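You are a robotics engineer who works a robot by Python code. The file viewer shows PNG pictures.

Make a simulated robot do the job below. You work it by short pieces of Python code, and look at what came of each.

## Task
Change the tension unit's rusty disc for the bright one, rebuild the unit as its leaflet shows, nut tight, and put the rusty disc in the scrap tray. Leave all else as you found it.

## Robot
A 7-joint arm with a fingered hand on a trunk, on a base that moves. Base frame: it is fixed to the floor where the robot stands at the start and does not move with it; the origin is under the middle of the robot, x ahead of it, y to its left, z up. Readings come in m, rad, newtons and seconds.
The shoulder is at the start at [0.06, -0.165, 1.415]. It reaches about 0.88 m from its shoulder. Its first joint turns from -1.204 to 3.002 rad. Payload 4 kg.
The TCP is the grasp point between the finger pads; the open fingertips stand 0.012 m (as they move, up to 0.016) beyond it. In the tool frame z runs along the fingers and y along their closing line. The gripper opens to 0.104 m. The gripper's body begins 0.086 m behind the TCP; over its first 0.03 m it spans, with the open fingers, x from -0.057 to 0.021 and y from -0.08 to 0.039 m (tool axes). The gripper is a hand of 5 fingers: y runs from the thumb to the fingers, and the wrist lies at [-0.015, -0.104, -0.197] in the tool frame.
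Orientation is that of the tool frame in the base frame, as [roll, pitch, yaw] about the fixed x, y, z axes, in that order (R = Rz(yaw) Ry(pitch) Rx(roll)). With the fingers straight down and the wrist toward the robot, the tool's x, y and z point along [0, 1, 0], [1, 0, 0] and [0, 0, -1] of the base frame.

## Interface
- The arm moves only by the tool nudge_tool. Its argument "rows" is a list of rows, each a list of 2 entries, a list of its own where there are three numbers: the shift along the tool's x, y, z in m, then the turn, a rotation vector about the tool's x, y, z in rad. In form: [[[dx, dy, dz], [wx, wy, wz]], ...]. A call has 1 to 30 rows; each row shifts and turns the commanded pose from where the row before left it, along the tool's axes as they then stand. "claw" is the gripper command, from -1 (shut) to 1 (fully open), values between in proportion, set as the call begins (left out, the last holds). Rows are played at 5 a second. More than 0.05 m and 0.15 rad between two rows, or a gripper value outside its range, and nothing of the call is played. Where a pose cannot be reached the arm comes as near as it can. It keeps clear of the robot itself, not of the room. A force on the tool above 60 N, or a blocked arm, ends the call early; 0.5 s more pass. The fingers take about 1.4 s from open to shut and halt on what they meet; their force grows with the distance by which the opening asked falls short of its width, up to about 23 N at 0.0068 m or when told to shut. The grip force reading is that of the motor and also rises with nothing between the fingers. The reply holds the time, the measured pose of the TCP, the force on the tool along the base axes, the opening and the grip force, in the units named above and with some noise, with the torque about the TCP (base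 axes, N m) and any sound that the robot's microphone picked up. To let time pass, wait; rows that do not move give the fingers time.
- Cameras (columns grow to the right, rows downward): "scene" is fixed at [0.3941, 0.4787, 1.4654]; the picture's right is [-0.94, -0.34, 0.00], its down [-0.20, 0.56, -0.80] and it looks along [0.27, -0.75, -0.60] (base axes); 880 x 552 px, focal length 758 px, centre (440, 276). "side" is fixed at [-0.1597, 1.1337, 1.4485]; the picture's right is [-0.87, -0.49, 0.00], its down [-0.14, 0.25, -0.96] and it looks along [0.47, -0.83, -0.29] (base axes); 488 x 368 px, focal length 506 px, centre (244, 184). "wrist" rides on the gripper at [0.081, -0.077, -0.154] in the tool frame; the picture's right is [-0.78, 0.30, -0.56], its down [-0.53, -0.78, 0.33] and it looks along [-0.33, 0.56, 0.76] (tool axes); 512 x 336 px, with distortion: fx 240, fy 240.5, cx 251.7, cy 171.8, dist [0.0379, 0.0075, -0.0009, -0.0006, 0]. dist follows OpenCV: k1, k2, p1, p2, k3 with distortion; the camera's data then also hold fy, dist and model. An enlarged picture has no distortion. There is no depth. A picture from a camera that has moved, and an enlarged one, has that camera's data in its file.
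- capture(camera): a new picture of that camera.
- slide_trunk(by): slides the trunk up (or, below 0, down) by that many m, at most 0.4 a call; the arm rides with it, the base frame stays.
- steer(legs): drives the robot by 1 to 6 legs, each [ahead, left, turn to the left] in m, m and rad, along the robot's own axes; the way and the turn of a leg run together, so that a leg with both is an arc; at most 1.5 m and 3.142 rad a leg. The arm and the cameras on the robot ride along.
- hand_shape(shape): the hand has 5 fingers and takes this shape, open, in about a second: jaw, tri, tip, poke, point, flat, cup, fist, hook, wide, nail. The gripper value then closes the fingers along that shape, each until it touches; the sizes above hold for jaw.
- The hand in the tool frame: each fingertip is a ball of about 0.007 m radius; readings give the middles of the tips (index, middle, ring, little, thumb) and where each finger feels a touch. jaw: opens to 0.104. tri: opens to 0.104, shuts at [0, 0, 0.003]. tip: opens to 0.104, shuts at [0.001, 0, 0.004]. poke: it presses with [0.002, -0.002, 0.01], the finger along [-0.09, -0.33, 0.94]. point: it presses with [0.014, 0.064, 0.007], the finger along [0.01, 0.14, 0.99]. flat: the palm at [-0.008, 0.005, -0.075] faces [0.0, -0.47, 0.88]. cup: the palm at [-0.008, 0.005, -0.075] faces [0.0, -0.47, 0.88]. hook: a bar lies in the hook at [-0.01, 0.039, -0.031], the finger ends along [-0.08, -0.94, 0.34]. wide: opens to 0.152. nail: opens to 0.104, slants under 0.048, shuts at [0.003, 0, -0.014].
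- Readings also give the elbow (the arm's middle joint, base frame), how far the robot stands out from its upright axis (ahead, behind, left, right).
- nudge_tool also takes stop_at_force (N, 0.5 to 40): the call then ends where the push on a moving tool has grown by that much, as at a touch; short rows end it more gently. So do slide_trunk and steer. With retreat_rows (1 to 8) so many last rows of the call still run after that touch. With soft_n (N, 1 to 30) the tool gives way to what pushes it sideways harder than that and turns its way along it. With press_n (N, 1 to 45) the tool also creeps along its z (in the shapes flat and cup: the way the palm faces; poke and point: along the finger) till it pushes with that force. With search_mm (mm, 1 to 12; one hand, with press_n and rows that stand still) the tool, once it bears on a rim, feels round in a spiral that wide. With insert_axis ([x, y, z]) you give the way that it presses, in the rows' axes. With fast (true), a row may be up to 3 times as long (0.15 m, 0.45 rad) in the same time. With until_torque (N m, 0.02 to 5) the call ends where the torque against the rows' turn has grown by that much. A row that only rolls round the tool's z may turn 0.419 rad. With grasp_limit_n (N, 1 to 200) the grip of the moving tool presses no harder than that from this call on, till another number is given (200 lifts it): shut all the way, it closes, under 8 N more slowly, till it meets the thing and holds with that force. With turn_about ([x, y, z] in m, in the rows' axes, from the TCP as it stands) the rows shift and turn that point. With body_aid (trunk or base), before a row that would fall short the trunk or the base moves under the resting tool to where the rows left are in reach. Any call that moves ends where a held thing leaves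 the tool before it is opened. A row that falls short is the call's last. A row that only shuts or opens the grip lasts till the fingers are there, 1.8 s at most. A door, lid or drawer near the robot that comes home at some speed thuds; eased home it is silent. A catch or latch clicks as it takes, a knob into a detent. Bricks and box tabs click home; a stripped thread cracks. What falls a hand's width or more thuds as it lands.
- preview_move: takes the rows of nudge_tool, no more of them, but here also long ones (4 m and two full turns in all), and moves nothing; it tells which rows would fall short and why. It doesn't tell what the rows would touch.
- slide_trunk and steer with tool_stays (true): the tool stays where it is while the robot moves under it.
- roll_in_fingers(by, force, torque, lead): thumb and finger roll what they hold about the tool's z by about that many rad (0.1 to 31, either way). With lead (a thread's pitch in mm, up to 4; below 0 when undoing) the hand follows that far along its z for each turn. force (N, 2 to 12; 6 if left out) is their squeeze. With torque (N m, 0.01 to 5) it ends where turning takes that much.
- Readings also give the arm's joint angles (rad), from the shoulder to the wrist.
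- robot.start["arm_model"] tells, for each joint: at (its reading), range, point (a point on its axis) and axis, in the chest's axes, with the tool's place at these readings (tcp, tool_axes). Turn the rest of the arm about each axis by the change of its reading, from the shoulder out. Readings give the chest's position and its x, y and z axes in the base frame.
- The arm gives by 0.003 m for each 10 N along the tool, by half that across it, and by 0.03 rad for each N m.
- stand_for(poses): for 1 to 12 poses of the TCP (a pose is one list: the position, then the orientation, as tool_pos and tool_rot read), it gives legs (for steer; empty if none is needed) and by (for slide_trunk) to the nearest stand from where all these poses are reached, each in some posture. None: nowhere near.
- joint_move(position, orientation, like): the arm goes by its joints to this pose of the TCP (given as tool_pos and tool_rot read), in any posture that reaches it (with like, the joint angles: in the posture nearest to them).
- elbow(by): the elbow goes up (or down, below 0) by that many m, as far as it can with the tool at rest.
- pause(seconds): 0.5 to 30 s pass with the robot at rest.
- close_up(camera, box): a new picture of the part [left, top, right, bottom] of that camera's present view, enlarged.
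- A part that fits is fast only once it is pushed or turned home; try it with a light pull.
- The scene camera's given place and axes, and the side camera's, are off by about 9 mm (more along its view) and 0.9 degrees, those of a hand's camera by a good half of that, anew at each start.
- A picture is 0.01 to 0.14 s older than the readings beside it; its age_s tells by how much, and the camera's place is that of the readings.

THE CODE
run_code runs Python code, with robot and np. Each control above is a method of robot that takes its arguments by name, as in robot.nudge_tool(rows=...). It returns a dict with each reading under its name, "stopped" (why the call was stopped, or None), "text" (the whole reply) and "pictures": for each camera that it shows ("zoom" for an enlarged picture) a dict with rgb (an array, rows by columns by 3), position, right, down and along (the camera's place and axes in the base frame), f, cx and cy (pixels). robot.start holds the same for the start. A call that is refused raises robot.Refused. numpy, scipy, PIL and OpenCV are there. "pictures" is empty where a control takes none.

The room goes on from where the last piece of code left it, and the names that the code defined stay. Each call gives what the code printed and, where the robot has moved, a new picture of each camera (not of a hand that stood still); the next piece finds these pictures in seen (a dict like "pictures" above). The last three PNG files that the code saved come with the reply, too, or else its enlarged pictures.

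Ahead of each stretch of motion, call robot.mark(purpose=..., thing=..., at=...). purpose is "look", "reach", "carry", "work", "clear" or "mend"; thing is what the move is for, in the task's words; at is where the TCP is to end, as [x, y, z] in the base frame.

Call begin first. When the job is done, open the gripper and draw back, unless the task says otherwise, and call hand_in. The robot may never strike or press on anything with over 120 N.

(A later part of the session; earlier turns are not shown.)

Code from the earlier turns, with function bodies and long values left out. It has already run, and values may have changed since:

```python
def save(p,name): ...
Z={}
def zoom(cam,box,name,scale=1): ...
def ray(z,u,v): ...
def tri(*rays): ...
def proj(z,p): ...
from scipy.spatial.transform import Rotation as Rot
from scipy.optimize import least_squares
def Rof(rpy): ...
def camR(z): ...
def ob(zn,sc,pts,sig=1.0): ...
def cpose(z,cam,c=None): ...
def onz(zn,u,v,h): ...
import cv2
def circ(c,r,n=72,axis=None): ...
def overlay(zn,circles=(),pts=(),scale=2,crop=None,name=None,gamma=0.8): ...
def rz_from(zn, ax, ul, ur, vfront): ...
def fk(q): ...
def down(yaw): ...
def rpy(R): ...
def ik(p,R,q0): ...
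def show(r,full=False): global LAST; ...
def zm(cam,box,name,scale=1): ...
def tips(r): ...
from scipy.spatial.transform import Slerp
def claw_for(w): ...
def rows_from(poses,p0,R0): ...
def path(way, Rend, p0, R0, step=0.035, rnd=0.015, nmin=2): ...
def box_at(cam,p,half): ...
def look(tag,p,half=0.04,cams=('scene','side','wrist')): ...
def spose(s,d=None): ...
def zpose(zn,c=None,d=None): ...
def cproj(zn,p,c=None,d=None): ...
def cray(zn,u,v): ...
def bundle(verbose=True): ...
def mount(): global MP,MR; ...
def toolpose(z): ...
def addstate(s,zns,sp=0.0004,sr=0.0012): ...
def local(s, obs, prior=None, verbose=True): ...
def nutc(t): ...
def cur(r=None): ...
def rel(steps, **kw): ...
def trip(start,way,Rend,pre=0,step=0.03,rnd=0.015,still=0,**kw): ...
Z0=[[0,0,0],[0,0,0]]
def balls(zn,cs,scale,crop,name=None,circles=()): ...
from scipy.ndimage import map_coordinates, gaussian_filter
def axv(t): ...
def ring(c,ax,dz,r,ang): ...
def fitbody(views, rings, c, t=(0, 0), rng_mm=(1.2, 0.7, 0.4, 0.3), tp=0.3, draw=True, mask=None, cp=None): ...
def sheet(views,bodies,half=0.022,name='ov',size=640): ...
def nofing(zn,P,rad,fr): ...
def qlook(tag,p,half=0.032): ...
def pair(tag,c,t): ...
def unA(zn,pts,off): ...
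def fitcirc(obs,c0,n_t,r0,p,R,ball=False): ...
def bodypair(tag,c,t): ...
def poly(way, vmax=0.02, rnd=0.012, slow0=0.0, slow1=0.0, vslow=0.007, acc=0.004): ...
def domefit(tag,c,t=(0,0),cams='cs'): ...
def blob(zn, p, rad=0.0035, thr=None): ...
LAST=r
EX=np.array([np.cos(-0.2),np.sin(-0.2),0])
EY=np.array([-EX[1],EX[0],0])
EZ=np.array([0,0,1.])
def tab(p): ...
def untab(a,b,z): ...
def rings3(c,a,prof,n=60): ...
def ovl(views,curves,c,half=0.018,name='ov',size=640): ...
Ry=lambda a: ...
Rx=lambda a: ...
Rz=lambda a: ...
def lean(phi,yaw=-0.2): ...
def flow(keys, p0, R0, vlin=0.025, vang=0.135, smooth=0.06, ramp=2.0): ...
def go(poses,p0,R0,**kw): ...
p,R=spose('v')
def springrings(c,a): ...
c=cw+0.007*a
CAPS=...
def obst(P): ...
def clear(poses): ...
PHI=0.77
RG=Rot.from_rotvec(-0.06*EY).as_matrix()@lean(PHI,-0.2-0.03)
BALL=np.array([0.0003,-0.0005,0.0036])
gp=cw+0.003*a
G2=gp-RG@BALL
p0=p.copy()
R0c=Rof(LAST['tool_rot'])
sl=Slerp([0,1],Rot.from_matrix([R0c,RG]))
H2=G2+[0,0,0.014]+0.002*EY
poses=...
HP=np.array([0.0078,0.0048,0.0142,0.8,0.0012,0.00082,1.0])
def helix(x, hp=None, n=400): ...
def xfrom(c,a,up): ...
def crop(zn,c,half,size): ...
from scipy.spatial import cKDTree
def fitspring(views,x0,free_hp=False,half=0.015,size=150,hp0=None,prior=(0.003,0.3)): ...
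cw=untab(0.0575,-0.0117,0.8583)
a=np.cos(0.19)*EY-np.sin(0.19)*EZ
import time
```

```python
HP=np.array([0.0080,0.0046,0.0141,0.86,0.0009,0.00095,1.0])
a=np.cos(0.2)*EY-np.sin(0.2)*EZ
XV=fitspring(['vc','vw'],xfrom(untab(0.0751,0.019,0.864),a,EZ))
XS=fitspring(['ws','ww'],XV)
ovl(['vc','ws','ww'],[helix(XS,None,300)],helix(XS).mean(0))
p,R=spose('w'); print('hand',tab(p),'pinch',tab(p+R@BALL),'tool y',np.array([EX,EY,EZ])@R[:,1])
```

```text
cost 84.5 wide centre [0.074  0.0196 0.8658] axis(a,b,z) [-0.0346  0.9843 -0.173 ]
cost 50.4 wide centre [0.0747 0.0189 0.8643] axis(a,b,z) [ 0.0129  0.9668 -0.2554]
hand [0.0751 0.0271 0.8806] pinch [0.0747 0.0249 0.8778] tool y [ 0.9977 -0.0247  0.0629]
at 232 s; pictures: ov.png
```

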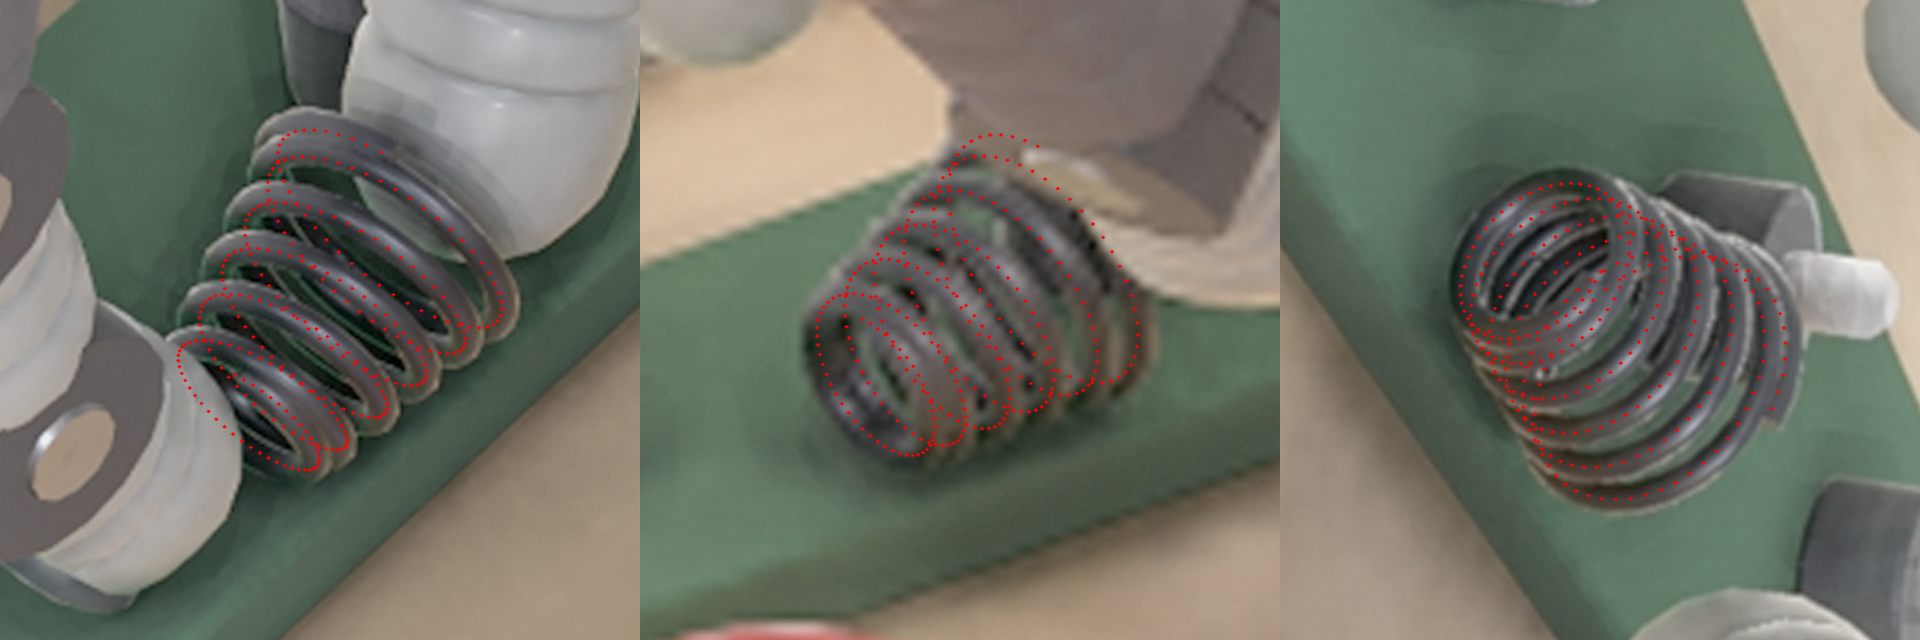

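```python
axs=np.array([0.01,0.97,-0.235])@np.array([EX,EY,EZ]); axs/=np.linalg.norm(axs)
gp=untab(0.0749,0.0189,0.8643)+0.0031*axs+[0,0,0.0001]
RG2=Rot.from_rotvec(0.034*EZ).as_matrix()@Rot.from_rotvec(-0.028*EY).as_matrix()@R
G2=gp-RG2@BALL; print(tab(G2),RG2[:,1]@axs); clear([(G2,RG2)])
robot.mark(purpose="mend",thing="fallen spring",at=[float(x) for x in G2])
poses=flow([(G2+[0,0,0.005],RG2),(G2,RG2,0.6)],p,R,vlin=0.005,ramp=1.5)
r=go(poses,p,R,stop_at_force=3)
look('x',gp+0.004*axs,0.03,cams=('side','wrist')); addstate('x',['xw'])
```

```text
[0.0752 0.0242 0.8665] -0.002540982586938721
{'base': (0.0048, 0, 1), 'stud': (0.0416, 0, 1), 'discs': (0.0298, 0, 1), 'washer': (0.0339, 0, 1), 'tray': (0.0093, 0, 2), 'nut': (0.0218, 0, 5), 'p4': (0.0061, 0, 4), 'p5': (0.0072, 0, 3), 'bluebox': (0.174, 0, 0), 'beads': (0.2257, 0, 3), 'leaflet': (0.0333, 0, 4)}
time_s: 233.7
tool_pos: [0.7546, -0.1001, 0.8665]
tool_rot: [3.02, 0.758, 1.293]
force: [0.3, -0.5, -0.3]
torque: [0.0, 0.0, 0.01]
opening: 0.0278
grasp_force: 0.1
shape: tip
fingertips: [[-0.0002, 0.0224, 0.0042], [-0.0092, -0.0029, -0.0469], [-0.0256, -0.0069, -0.0548], [-0.0361, -0.0083, -0.0621], [0.0004, -0.0223, 0.0032]]
joint angles: [0.522, 0.229, -1.007, 1.07, -0.452, -1.424, 0.927]
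elbow: [0.4261, -0.138, 1.1287]
joints allow a turn about the tool's z of: [0.698, -1.92]
trunk travel left (down, up): [-0.909, 0.001]
robot x, y, heading: [0.1906, 0.0865, -0.006]
stands out: [0.615, 0.24, 0.24, 0.309]
chest position: [0.1953, 0.0881, 1.4147]
chest axes: [[1.0, -0.0041, -0.0024], [0.0041, 1.0, 0.0016], [0.0024, -0.0017, 1.0]]
aim [ 0.7558 -0.0996  0.8665] stopped None
xs {'f': 8088.6, 'cx': 1117.6, 'cy': -382.4} (368, 488, 3)
xw {'f': 1032.6, 'cx': 304.1, 'cy': -18.9} (333, 512, 3)
at 234 s; pictures: scene, wrist, side, xs.png, xw.png
```

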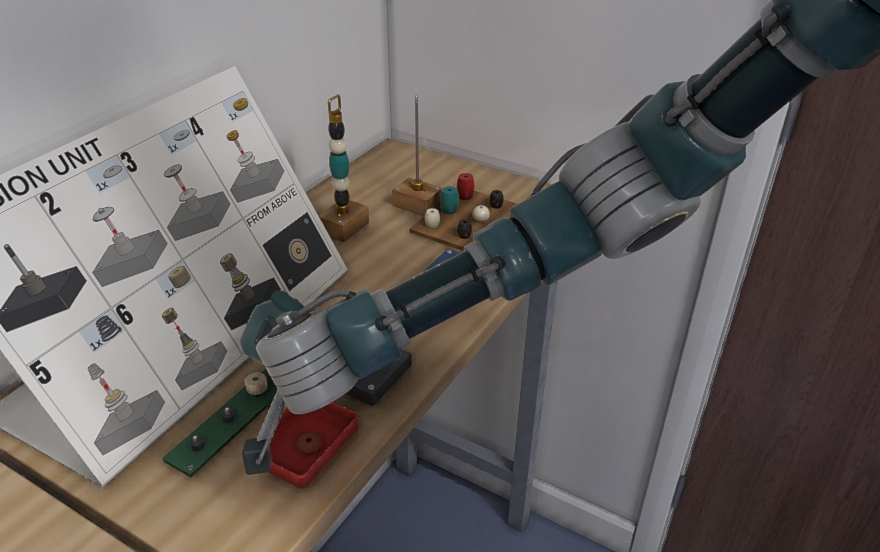

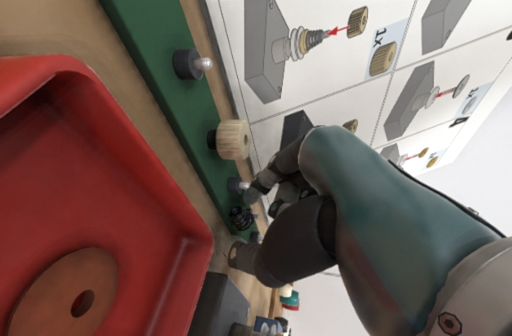

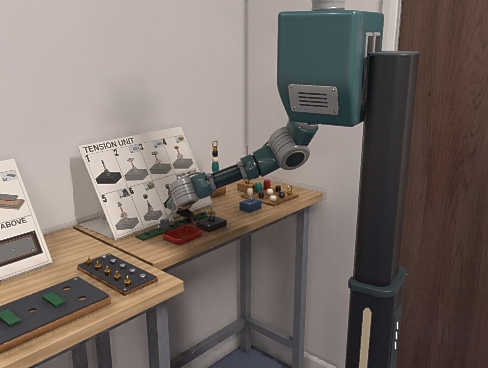

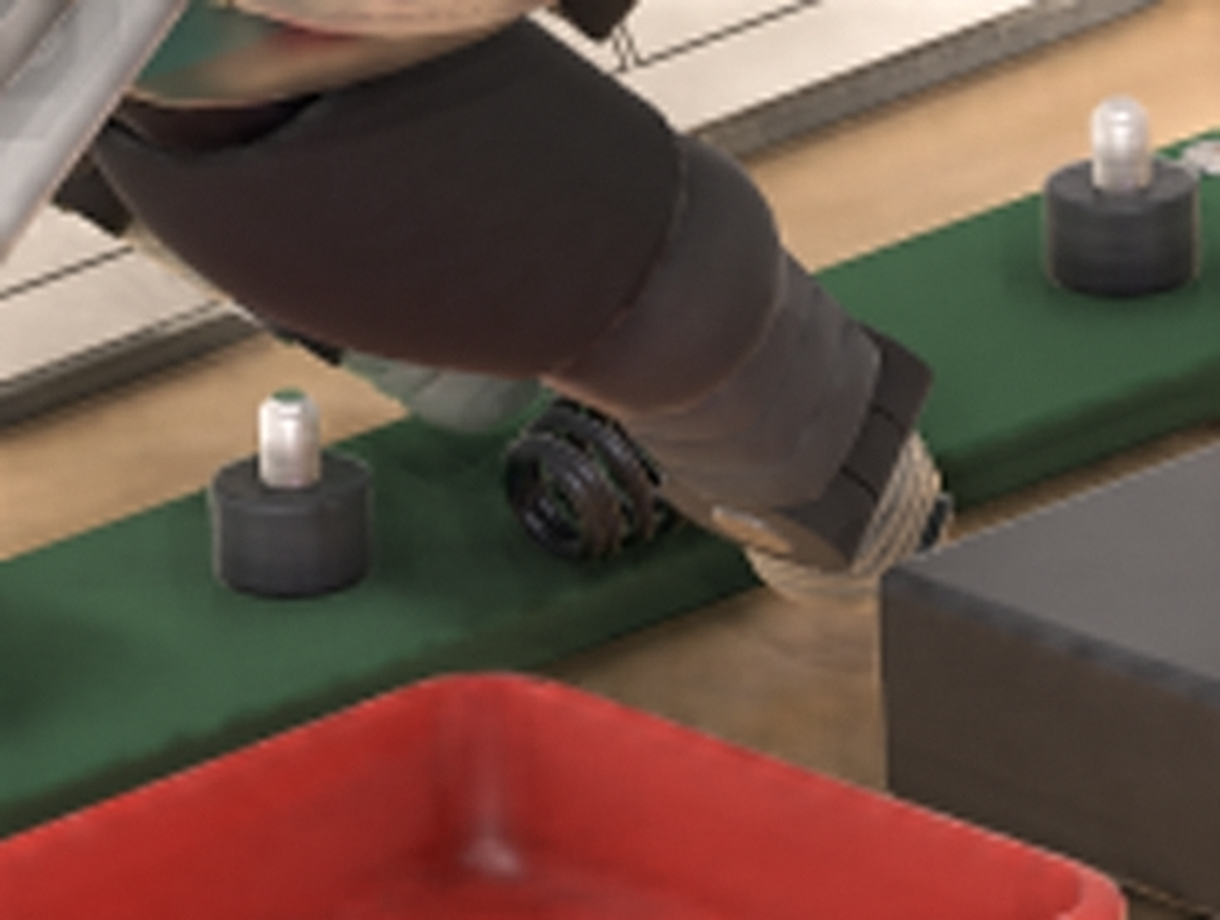

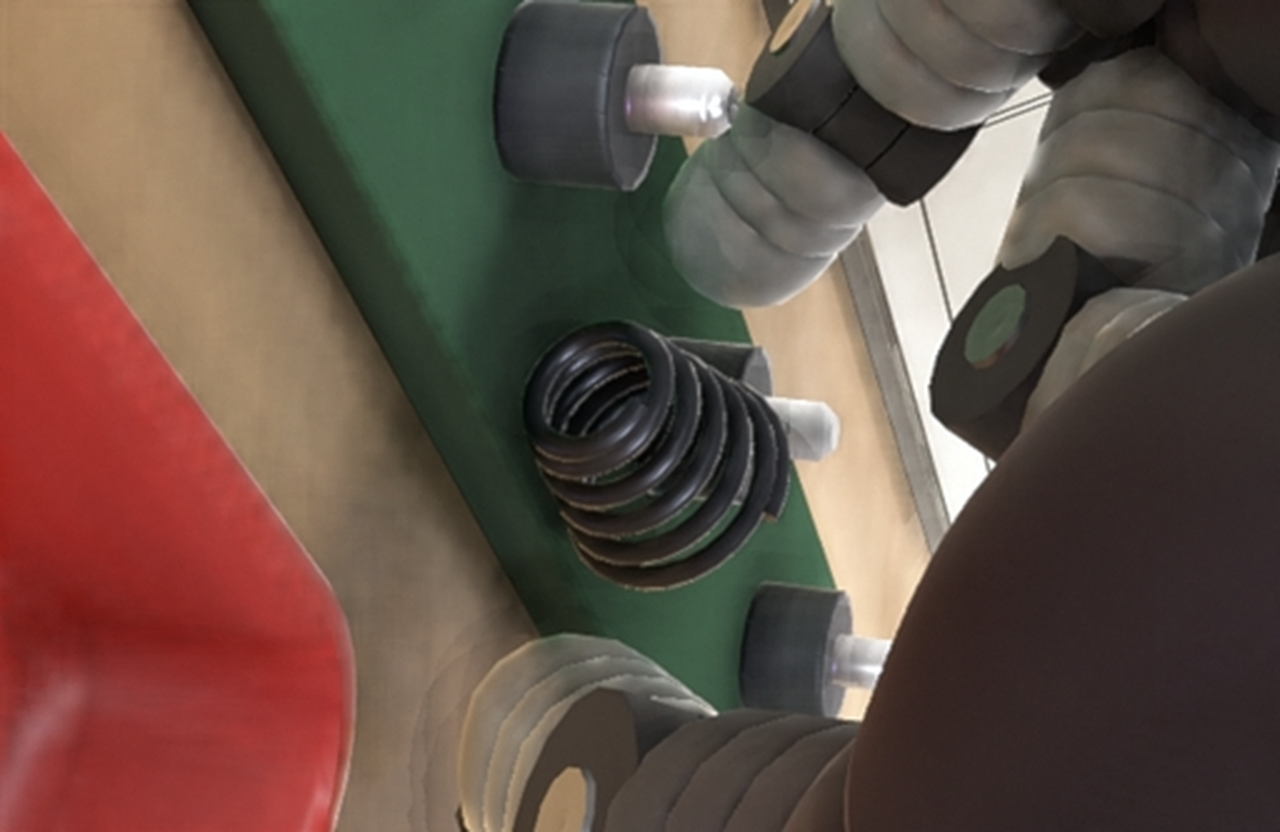

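```python
o=local('x',{'xw':(2.5,{'p4':(735,104),'p5':(833,430),'xht':(563,816)}),'xs':(2.5,{'xht':(752,531),'p4':(290,398),'p6':(1121,104)})})
p,R=spose('x'); print('hand',tab(p),'pinch',tab(p+R@BALL),'tool y',np.array([EX,EY,EZ])@R[:,1])
XS2=fitspring(['ws','ww','xw'],XS); A=Rot.from_rotvec(XS2[3:]).as_matrix()[:,2]
ovl(['xs','ww','xw'],[helix(XS2,None,300)],helix(XS2).mean(0))
for nm,t in [('index',np.array([0.0003,0.014,0.0042])),('thumb',np.array([0.0002,-0.0155,0.003]))]:
    q=p+R@t-XS2[:3]; up=np.cross(R[:,1],A); print(nm,'along',q@A,'up',q@up,'side',q@R[:,1])
print('in hand',R.T@(XS2[:3]-p),R.T@A)
```

```text
hand [ 0.7553 -0.0997  0.8665] off [-0.0006  0.0001  0.0001 -0.0005 -0.0002 -0.0004] res [-0.3 -0.5  0.7  0.8 -0.3  0.  -0.  -0.4 -0.7 -0.6 -0.7 -0.4]
xht [ 0.7271 -0.0773  0.869 ] tool [ 0.0083 -0.0317 -0.0153]
hand [0.0747 0.024  0.8665] pinch [0.0745 0.0217 0.8637] tool y [0.9961 0.0047 0.0886]
cost 69.3 wide centre [0.0748 0.0189 0.8642] axis(a,b,z) [ 0.0037  0.9698 -0.2437]
index along 0.0024014698325740256 up -0.0003718901460751651 side 0.014161984644580128
thumb along 0.003298665348073445 up 0.0007212164741776056 side -0.015338015355419822
in hand [-0.0021 -0.0002  0.0052] [ 0.8698 -0.0133 -0.4932]
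at 234 s; pictures: ov.png
```

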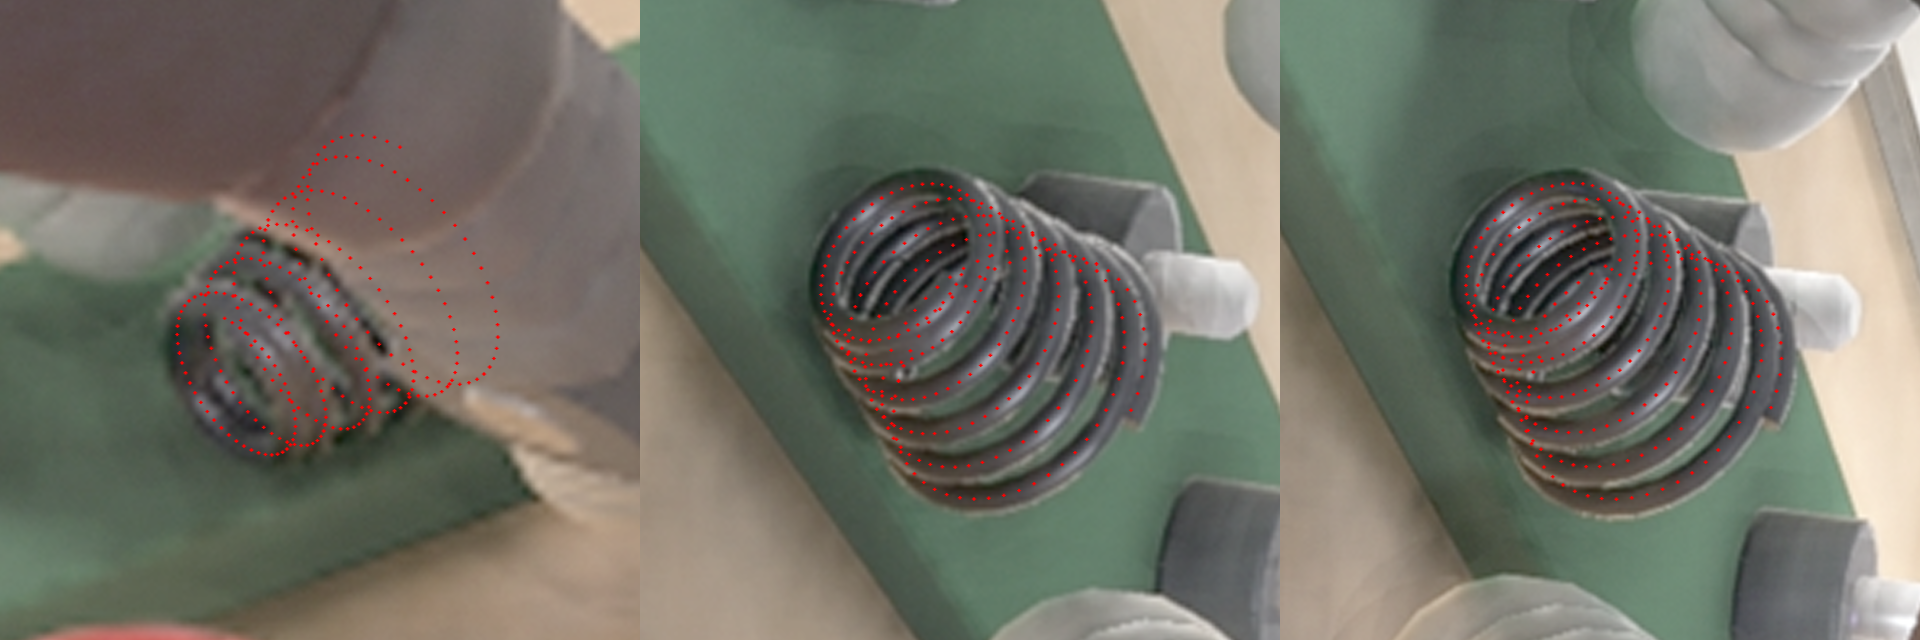

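```python
WB=box_at('wrist',gp+0.004*axs,0.03)
r=show(robot.nudge_tool(rows=[Z0],claw=-1,grasp_limit_n=1.5))
zm('wrist',WB,'yw',2.5); addstate('y',['yw'])
```

```text
time_s: 235.1
tool_pos: [0.7548, -0.0999, 0.8667]
tool_rot: [3.02, 0.758, 1.293]
force: [0.5, 0.3, -0.9]
mean force: [0.26, -0.04, 0.1]
torque: [-0.02, 0.0, -0.02]
opening: 0.0158
grasp_force: 1.7
shape: tip
fingertips: [[-0.0006, 0.0138, 0.0045], [-0.0086, -0.0041, -0.0499], [-0.0238, -0.0072, -0.0568], [-0.0365, -0.0082, -0.0632], [-0.001, -0.0169, 0.0018]]
touch: [[0.0, 0.0074, 0.0064], -, -, -, [-0.0025, -0.0113, 0.0023]]
joint angles: [0.522, 0.229, -1.007, 1.07, -0.452, -1.424, 0.927]
elbow: [0.4261, -0.138, 1.1287]
joints allow a turn about the tool's z of: [0.698, -1.92]
trunk travel left (down, up): [-0.909, 0.001]
robot x, y, heading: [0.1906, 0.0865, -0.006]
stands out: [0.612, 0.24, 0.24, 0.309]
chest position: [0.1953, 0.0881, 1.4147]
chest axes: [[1.0, -0.0041, -0.0024], [0.0041, 1.0, 0.0017], [0.0024, -0.0017, 1.0]]
yw {'f': 1032.6, 'cx': 304.1, 'cy': -18.9} (333, 512, 3)
at 235 s; pictures: scene, wrist, side, yw.png
```

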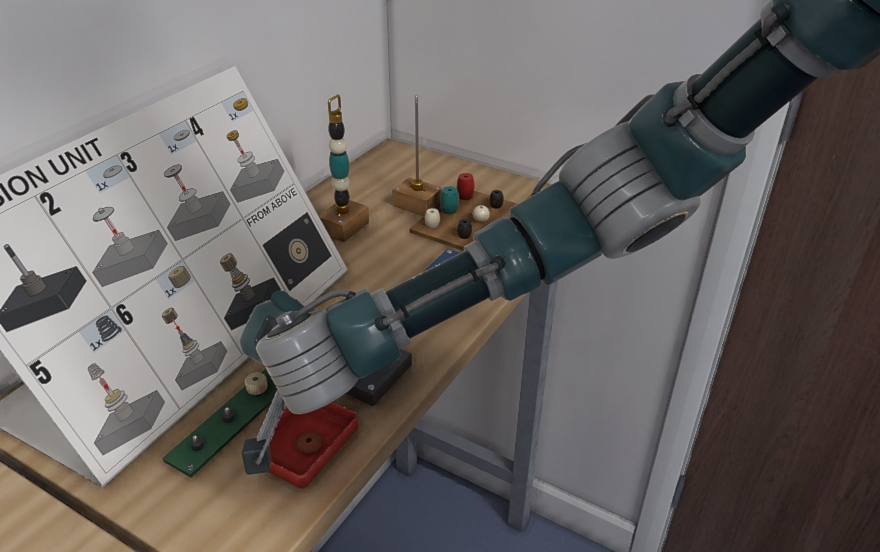

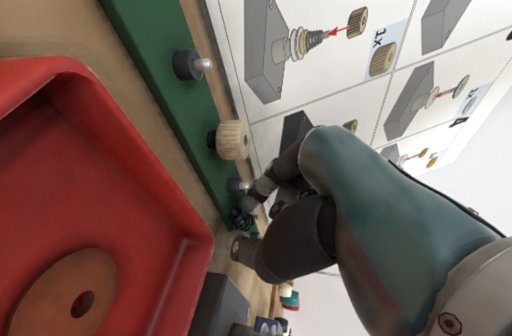

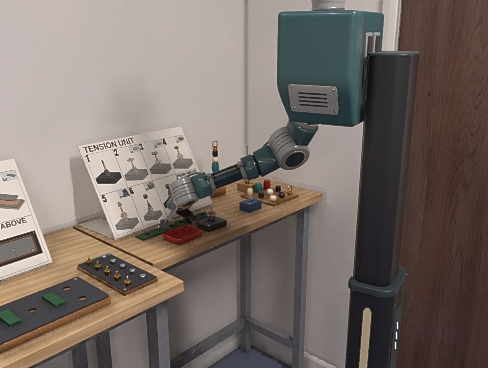

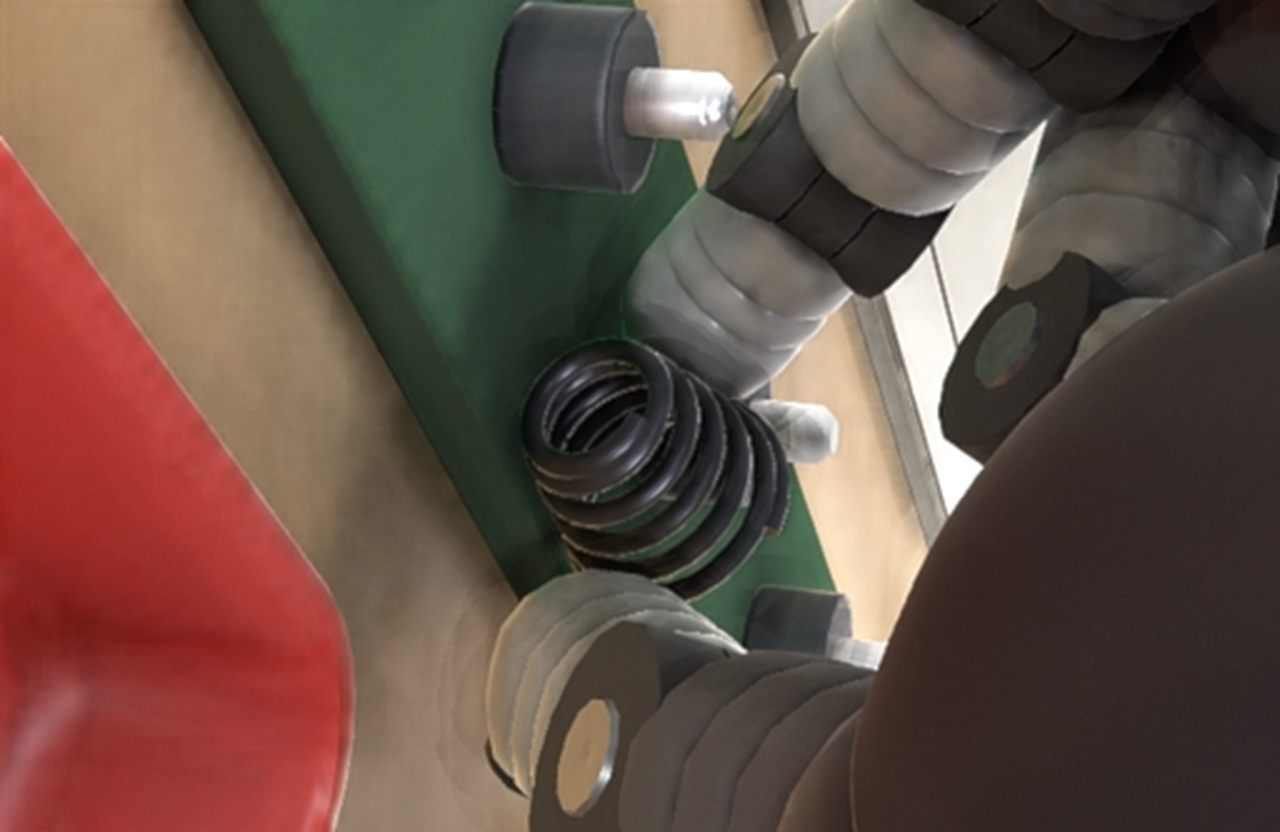

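```python
robot.mark(purpose="carry",thing="spring",at=[float(x) for x in untab(0,-0.003,0.936)])
r=rel([[0,0,0.002],[0,0,0.003]])
zm('wrist',WB,'zw',2.5); addstate('z',['zw'])
```

```text
time_s: 235.9
tool_pos: [0.7548, -0.0992, 0.8707]
tool_rot: [3.017, 0.755, 1.291]
force: [0.4, 0.4, 0.0]
torque: [0.04, 0.0, -0.01]
opening: 0.0147
grasp_force: 1.4
shape: tip
fingertips: [[0.0004, 0.0125, 0.0039], [-0.0086, -0.0041, -0.0499], [-0.0238, -0.0072, -0.0568], [-0.0365, -0.0082, -0.0632], [-0.0001, -0.0173, 0.0024]]
touch: [[-0.0014, 0.0069, 0.0042], -, -, -, [-0.0012, -0.0112, 0.0037]]
joint angles: [0.52, 0.237, -1.004, 1.093, -0.45, -1.435, 0.918]
elbow: [0.427, -0.1385, 1.1288]
joints allow a turn about the tool's z of: [0.698, -2.094]
trunk travel left (down, up): [-0.909, 0.001]
robot x, y, heading: [0.1906, 0.0865, -0.006]
stands out: [0.612, 0.24, 0.24, 0.312]
chest position: [0.1952, 0.088, 1.4147]
chest axes: [[1.0, -0.0041, -0.0023], [0.0041, 1.0, 0.0017], [0.0023, -0.0017, 1.0]]
stopped: None
zw {'f': 1032.6, 'cx': 304.1, 'cy': -18.9} (333, 512, 3)
at 236 s; pictures: scene, wrist, side, zw.png
```

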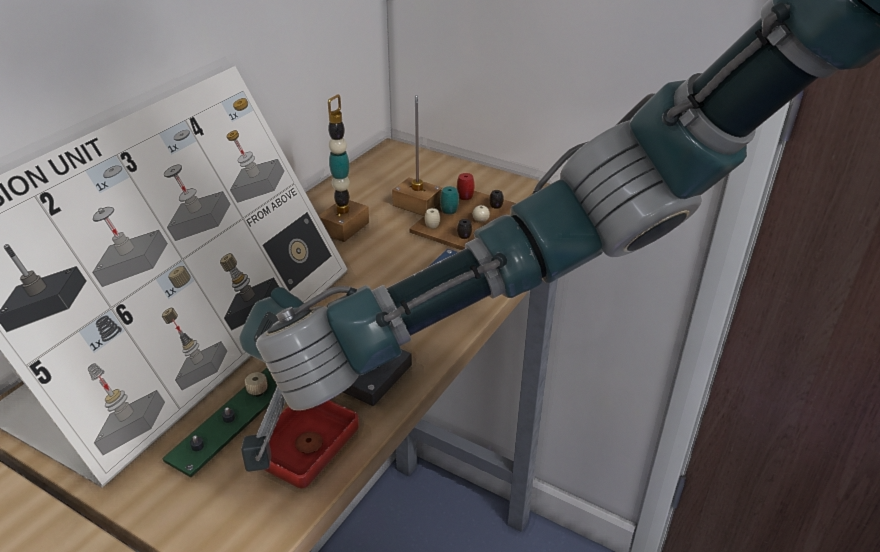

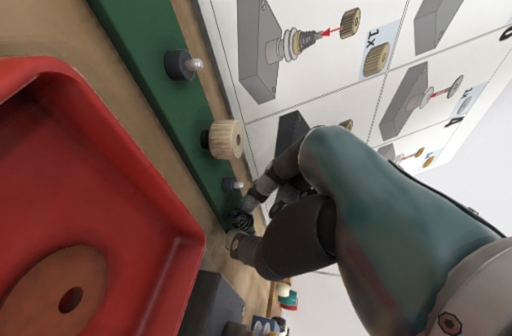

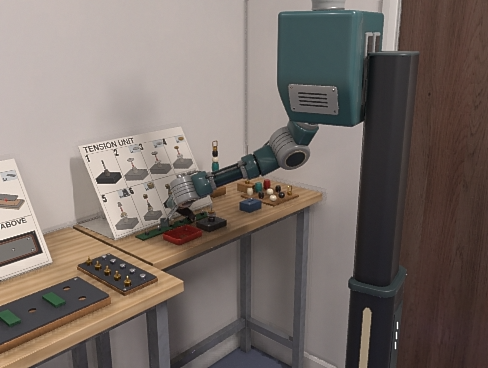

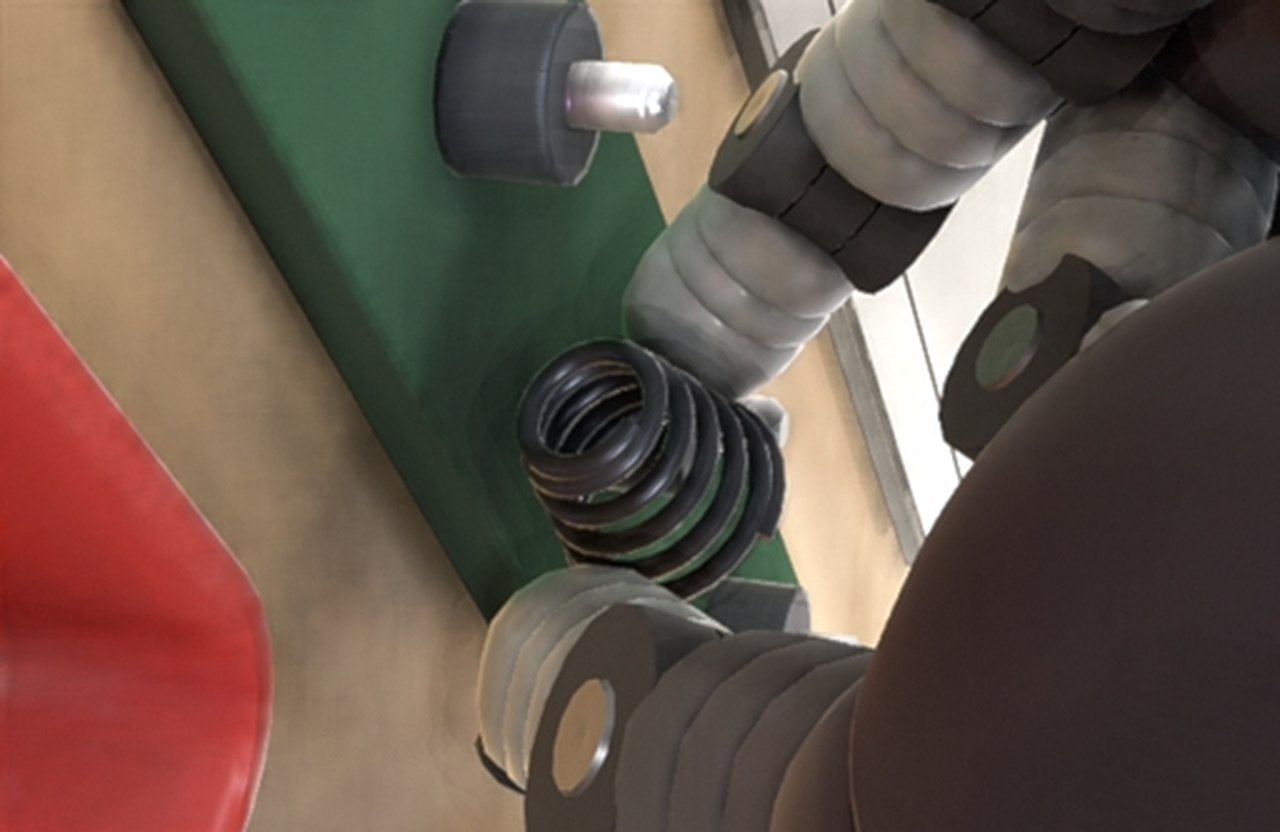

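```python
o=local('z',{'zw':(2.5,{'p4':(671,98)})})
p,R=spose('z')
def inhand(X,s):
    p,R=spose(s); return np.r_[R.T@(X[:3]-p),Rot.from_matrix(R.T@Rot.from_rotvec(X[3:]).as_matrix()).as_rotvec()]
def outhand(H,s):
    p,R=spose(s); return np.r_[p+R@H[:3],Rot.from_matrix(R@Rot.from_rotvec(H[3:]).as_matrix()).as_rotvec()]
def axis_of(X): return Rot.from_rotvec(X[3:]).as_matrix()[:,2]
HX=inhand(XS2,'x'); HX[1]-=0.001
XZ=fitspring(['zw'],outhand(HX,'z'),prior=(0.0003,0.05)); HZ=inhand(XZ,'z'); print(HZ[:3],axis_of(HZ))
ovl(['zw'],[helix(XZ,None,300)],helix(XZ).mean(0))
def align(R,ah):
    v=R@ah; w=np.cross(v,EZ); return Rot.from_rotvec(w/np.linalg.norm(w)*np.arccos(v@EZ)).as_matrix()@R
AH=axis_of(HX); RF=align(lean(-1.055),AH); print(np.array([EX,EY,EZ])@RF)
F0=untab(0,0,0.9271+0.0009+0.007)-RF@HX[:3]; print(tab(F0))
R0c=Rof(LAST['tool_rot']); sl=Slerp([0,1],Rot.from_matrix([R0c,RF]))
M1=untab(0.069,0.019,0.897); RM=sl(0.42).as_matrix()
P1=flow([(M1,RM)],p,R0c,ramp=1.6,vang=0.14)
P2=flow([(untab(0.05,0.012,0.935),sl(0.66).as_matrix()),(F0+[0,0,0.006]+0.008*EX,sl(0.93).as_matrix()),(F0,RF,0.8)],M1,RM,ramp=1.6,vang=0.14)
print(len(P1),len(P2)); clear(P1); clear(P2); clear([(F0-[0,0,0.03],RF)])
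print(robot.preview_move(rows=rows_from(P1+P2+[(F0-[0,0,0.03],RF)],p,R0c))['text'])
```

```text
hand [ 0.7556 -0.1003  0.8708] off [ 0.0002  0.0001  0.0001  0.     -0.     -0.    ] res [ 0.  -0.1]
cost 33.7 wide centre [0.0737 0.0183 0.8686] axis(a,b,z) [ 0.0166  0.9679 -0.2509]
[-0.0024 -0.0015  0.0051] [ 0.8757 -0.0005 -0.4829]
[[ 0.0116  0.9999 -0.0066]
 [ 0.4932  0.      0.8699]
 [ 0.8698 -0.0133 -0.4932]]
[ 0.0012 -0.0034  0.9394]
8 10
{'base': (0.008, 0, 1), 'stud': (0.0159, 7, 2), 'discs': (0.0198, 6, 1), 'washer': (0.0217, 7, 1), 'tray': (0.0164, 0, 2), 'nut': (0.0288, 0, 5), 'p4': (0.0096, 0, 3), 'p5': (0.0062, 1, 3), 'bluebox': (0.1455, 7, 8), 'beads': (0.1773, 7, 9), 'leaflet': (0.0362, 0, 4)}
{'base': (0.0243, 0, 0), 'stud': (0.0045, 5, 0), 'discs': (0.0199, 0, 1), 'washer': (0.0209, 0, 1), 'tray': (0.0427, 0, 0), 'nut': (0.0575, 0, 3), 'p4': (0.0263, 0, 3), 'p5': (0.0208, 0, 3), 'bluebox': (0.069, 9, 11), 'beads': (0.1467, 5, 9), 'leaflet': (0.0559, 0, 4)}
{'base': (0.028, 0, 7), 'stud': (0.0078, 0, 0), 'discs': (0.0033, 0, 0), 'washer': (0.0018, 0, 0), 'tray': (0.0643, 0, 3), 'nut': (0.0989, 0, 3), 'p4': (0.0757, 0, 3), 'p5': (0.0592, 0, 4), 'bluebox': (0.0416, 0, 11), 'beads': (0.1543, 0, 9), 'leaflet': (0.1126, 0, 8)}
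every row is in reach
fingertips at the last pose, as now bent (base frame): [[0.691, -0.11, 0.909], [0.665, -0.158, 0.927], [0.659, -0.17, 0.918], [0.655, -0.182, 0.91], [0.662, -0.106, 0.909]]
at 236 s; pictures: scene, wrist, side, ov.png
```

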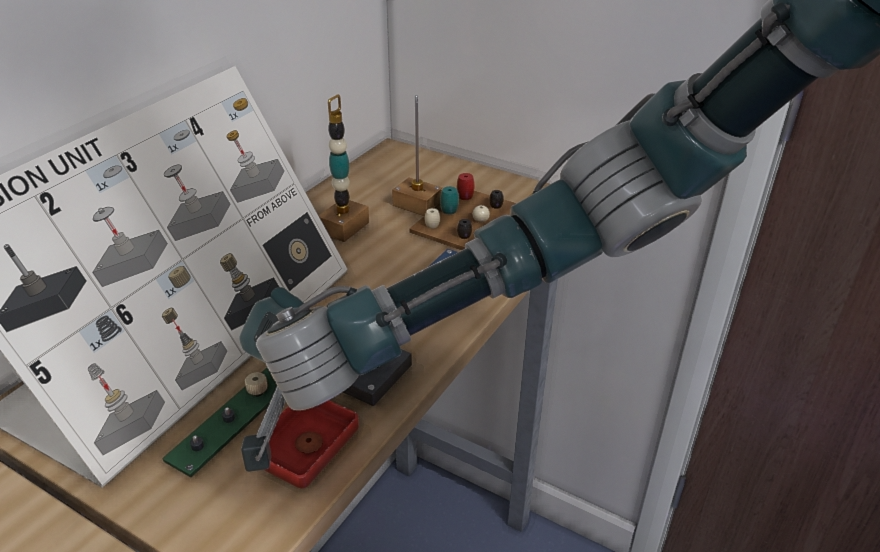

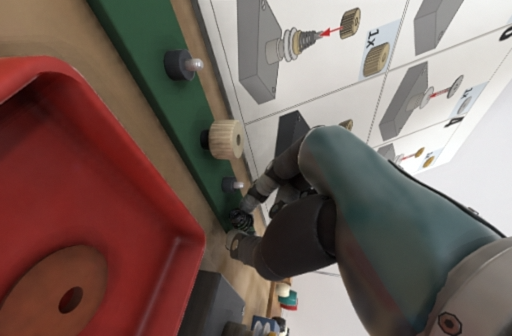

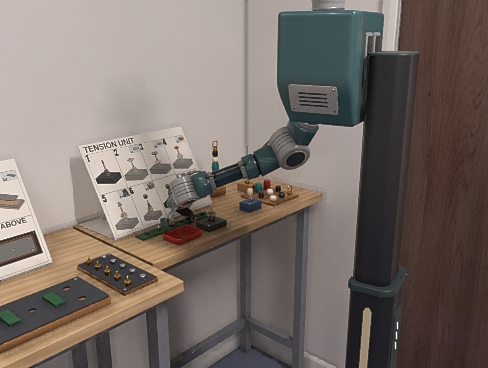

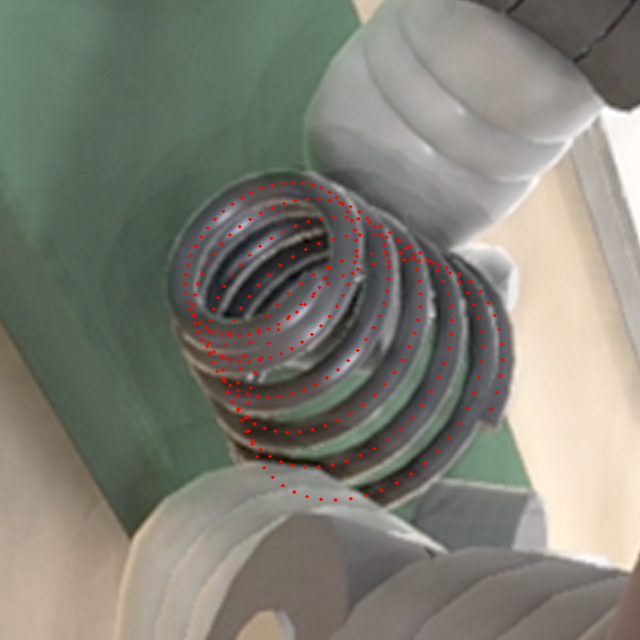

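```python
r=go(P1,p,R0c)
cS=np.array(LAST['tool_pos'])+Rof(LAST['tool_rot'])@(HX[:3]+0.007*AH)
zm('scene',box_at('scene',cS,0.03),'A2c',1.5); zm('side',box_at('side',cS,0.03),'A2s',2.5); zm('wrist',WB,'A2w',2.5); addstate('A2',['A2w'])
```

```text
time_s: 238.0
tool_pos: [0.7476, -0.1038, 0.8985]
tool_rot: [3.094, 0.001, 1.349]
force: [-0.1, -0.2, 0.3]
torque: [0.0, 0.0, 0.0]
opening: 0.014
grasp_force: 1.6
shape: tip
fingertips: [[0.0004, 0.0125, 0.0039], [-0.0086, -0.0041, -0.0499], [-0.0238, -0.0072, -0.0568], [-0.0365, -0.0082, -0.0632], [-0.0001, -0.0173, 0.0024]]
touch: [[0.0001, 0.0069, 0.0052], -, -, -, [-0.0013, -0.0094, 0.0045]]
joint angles: [0.337, 0.581, -0.726, 1.546, 0.086, -1.005, 0.995]
elbow: [0.3604, -0.252, 1.145]
joints allow a turn about the tool's z of: [2.443, -0.873]
trunk travel left (down, up): [-0.909, 0.001]
robot x, y, heading: [0.1906, 0.0865, -0.006]
stands out: [0.599, 0.24, 0.24, 0.425]
chest position: [0.1932, 0.0854, 1.4143]
chest axes: [[1.0, -0.0041, -0.002], [0.0041, 1.0, 0.0024], [0.002, -0.0024, 1.0]]
aim [ 0.7487 -0.1035  0.897 ] stopped None
A2c {'f': 7942.8, 'cx': 1793.8, 'cy': -357.2} (552, 880, 3)
A2s {'f': 8088.6, 'cx': 1082.4, 'cy': -228.0} (368, 488, 3)
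A2w {'f': 1032.6, 'cx': 304.1, 'cy': -18.9} (333, 512, 3)
at 238 s; pictures: scene, wrist, side, A2c.png, A2s.png, A2w.png
```

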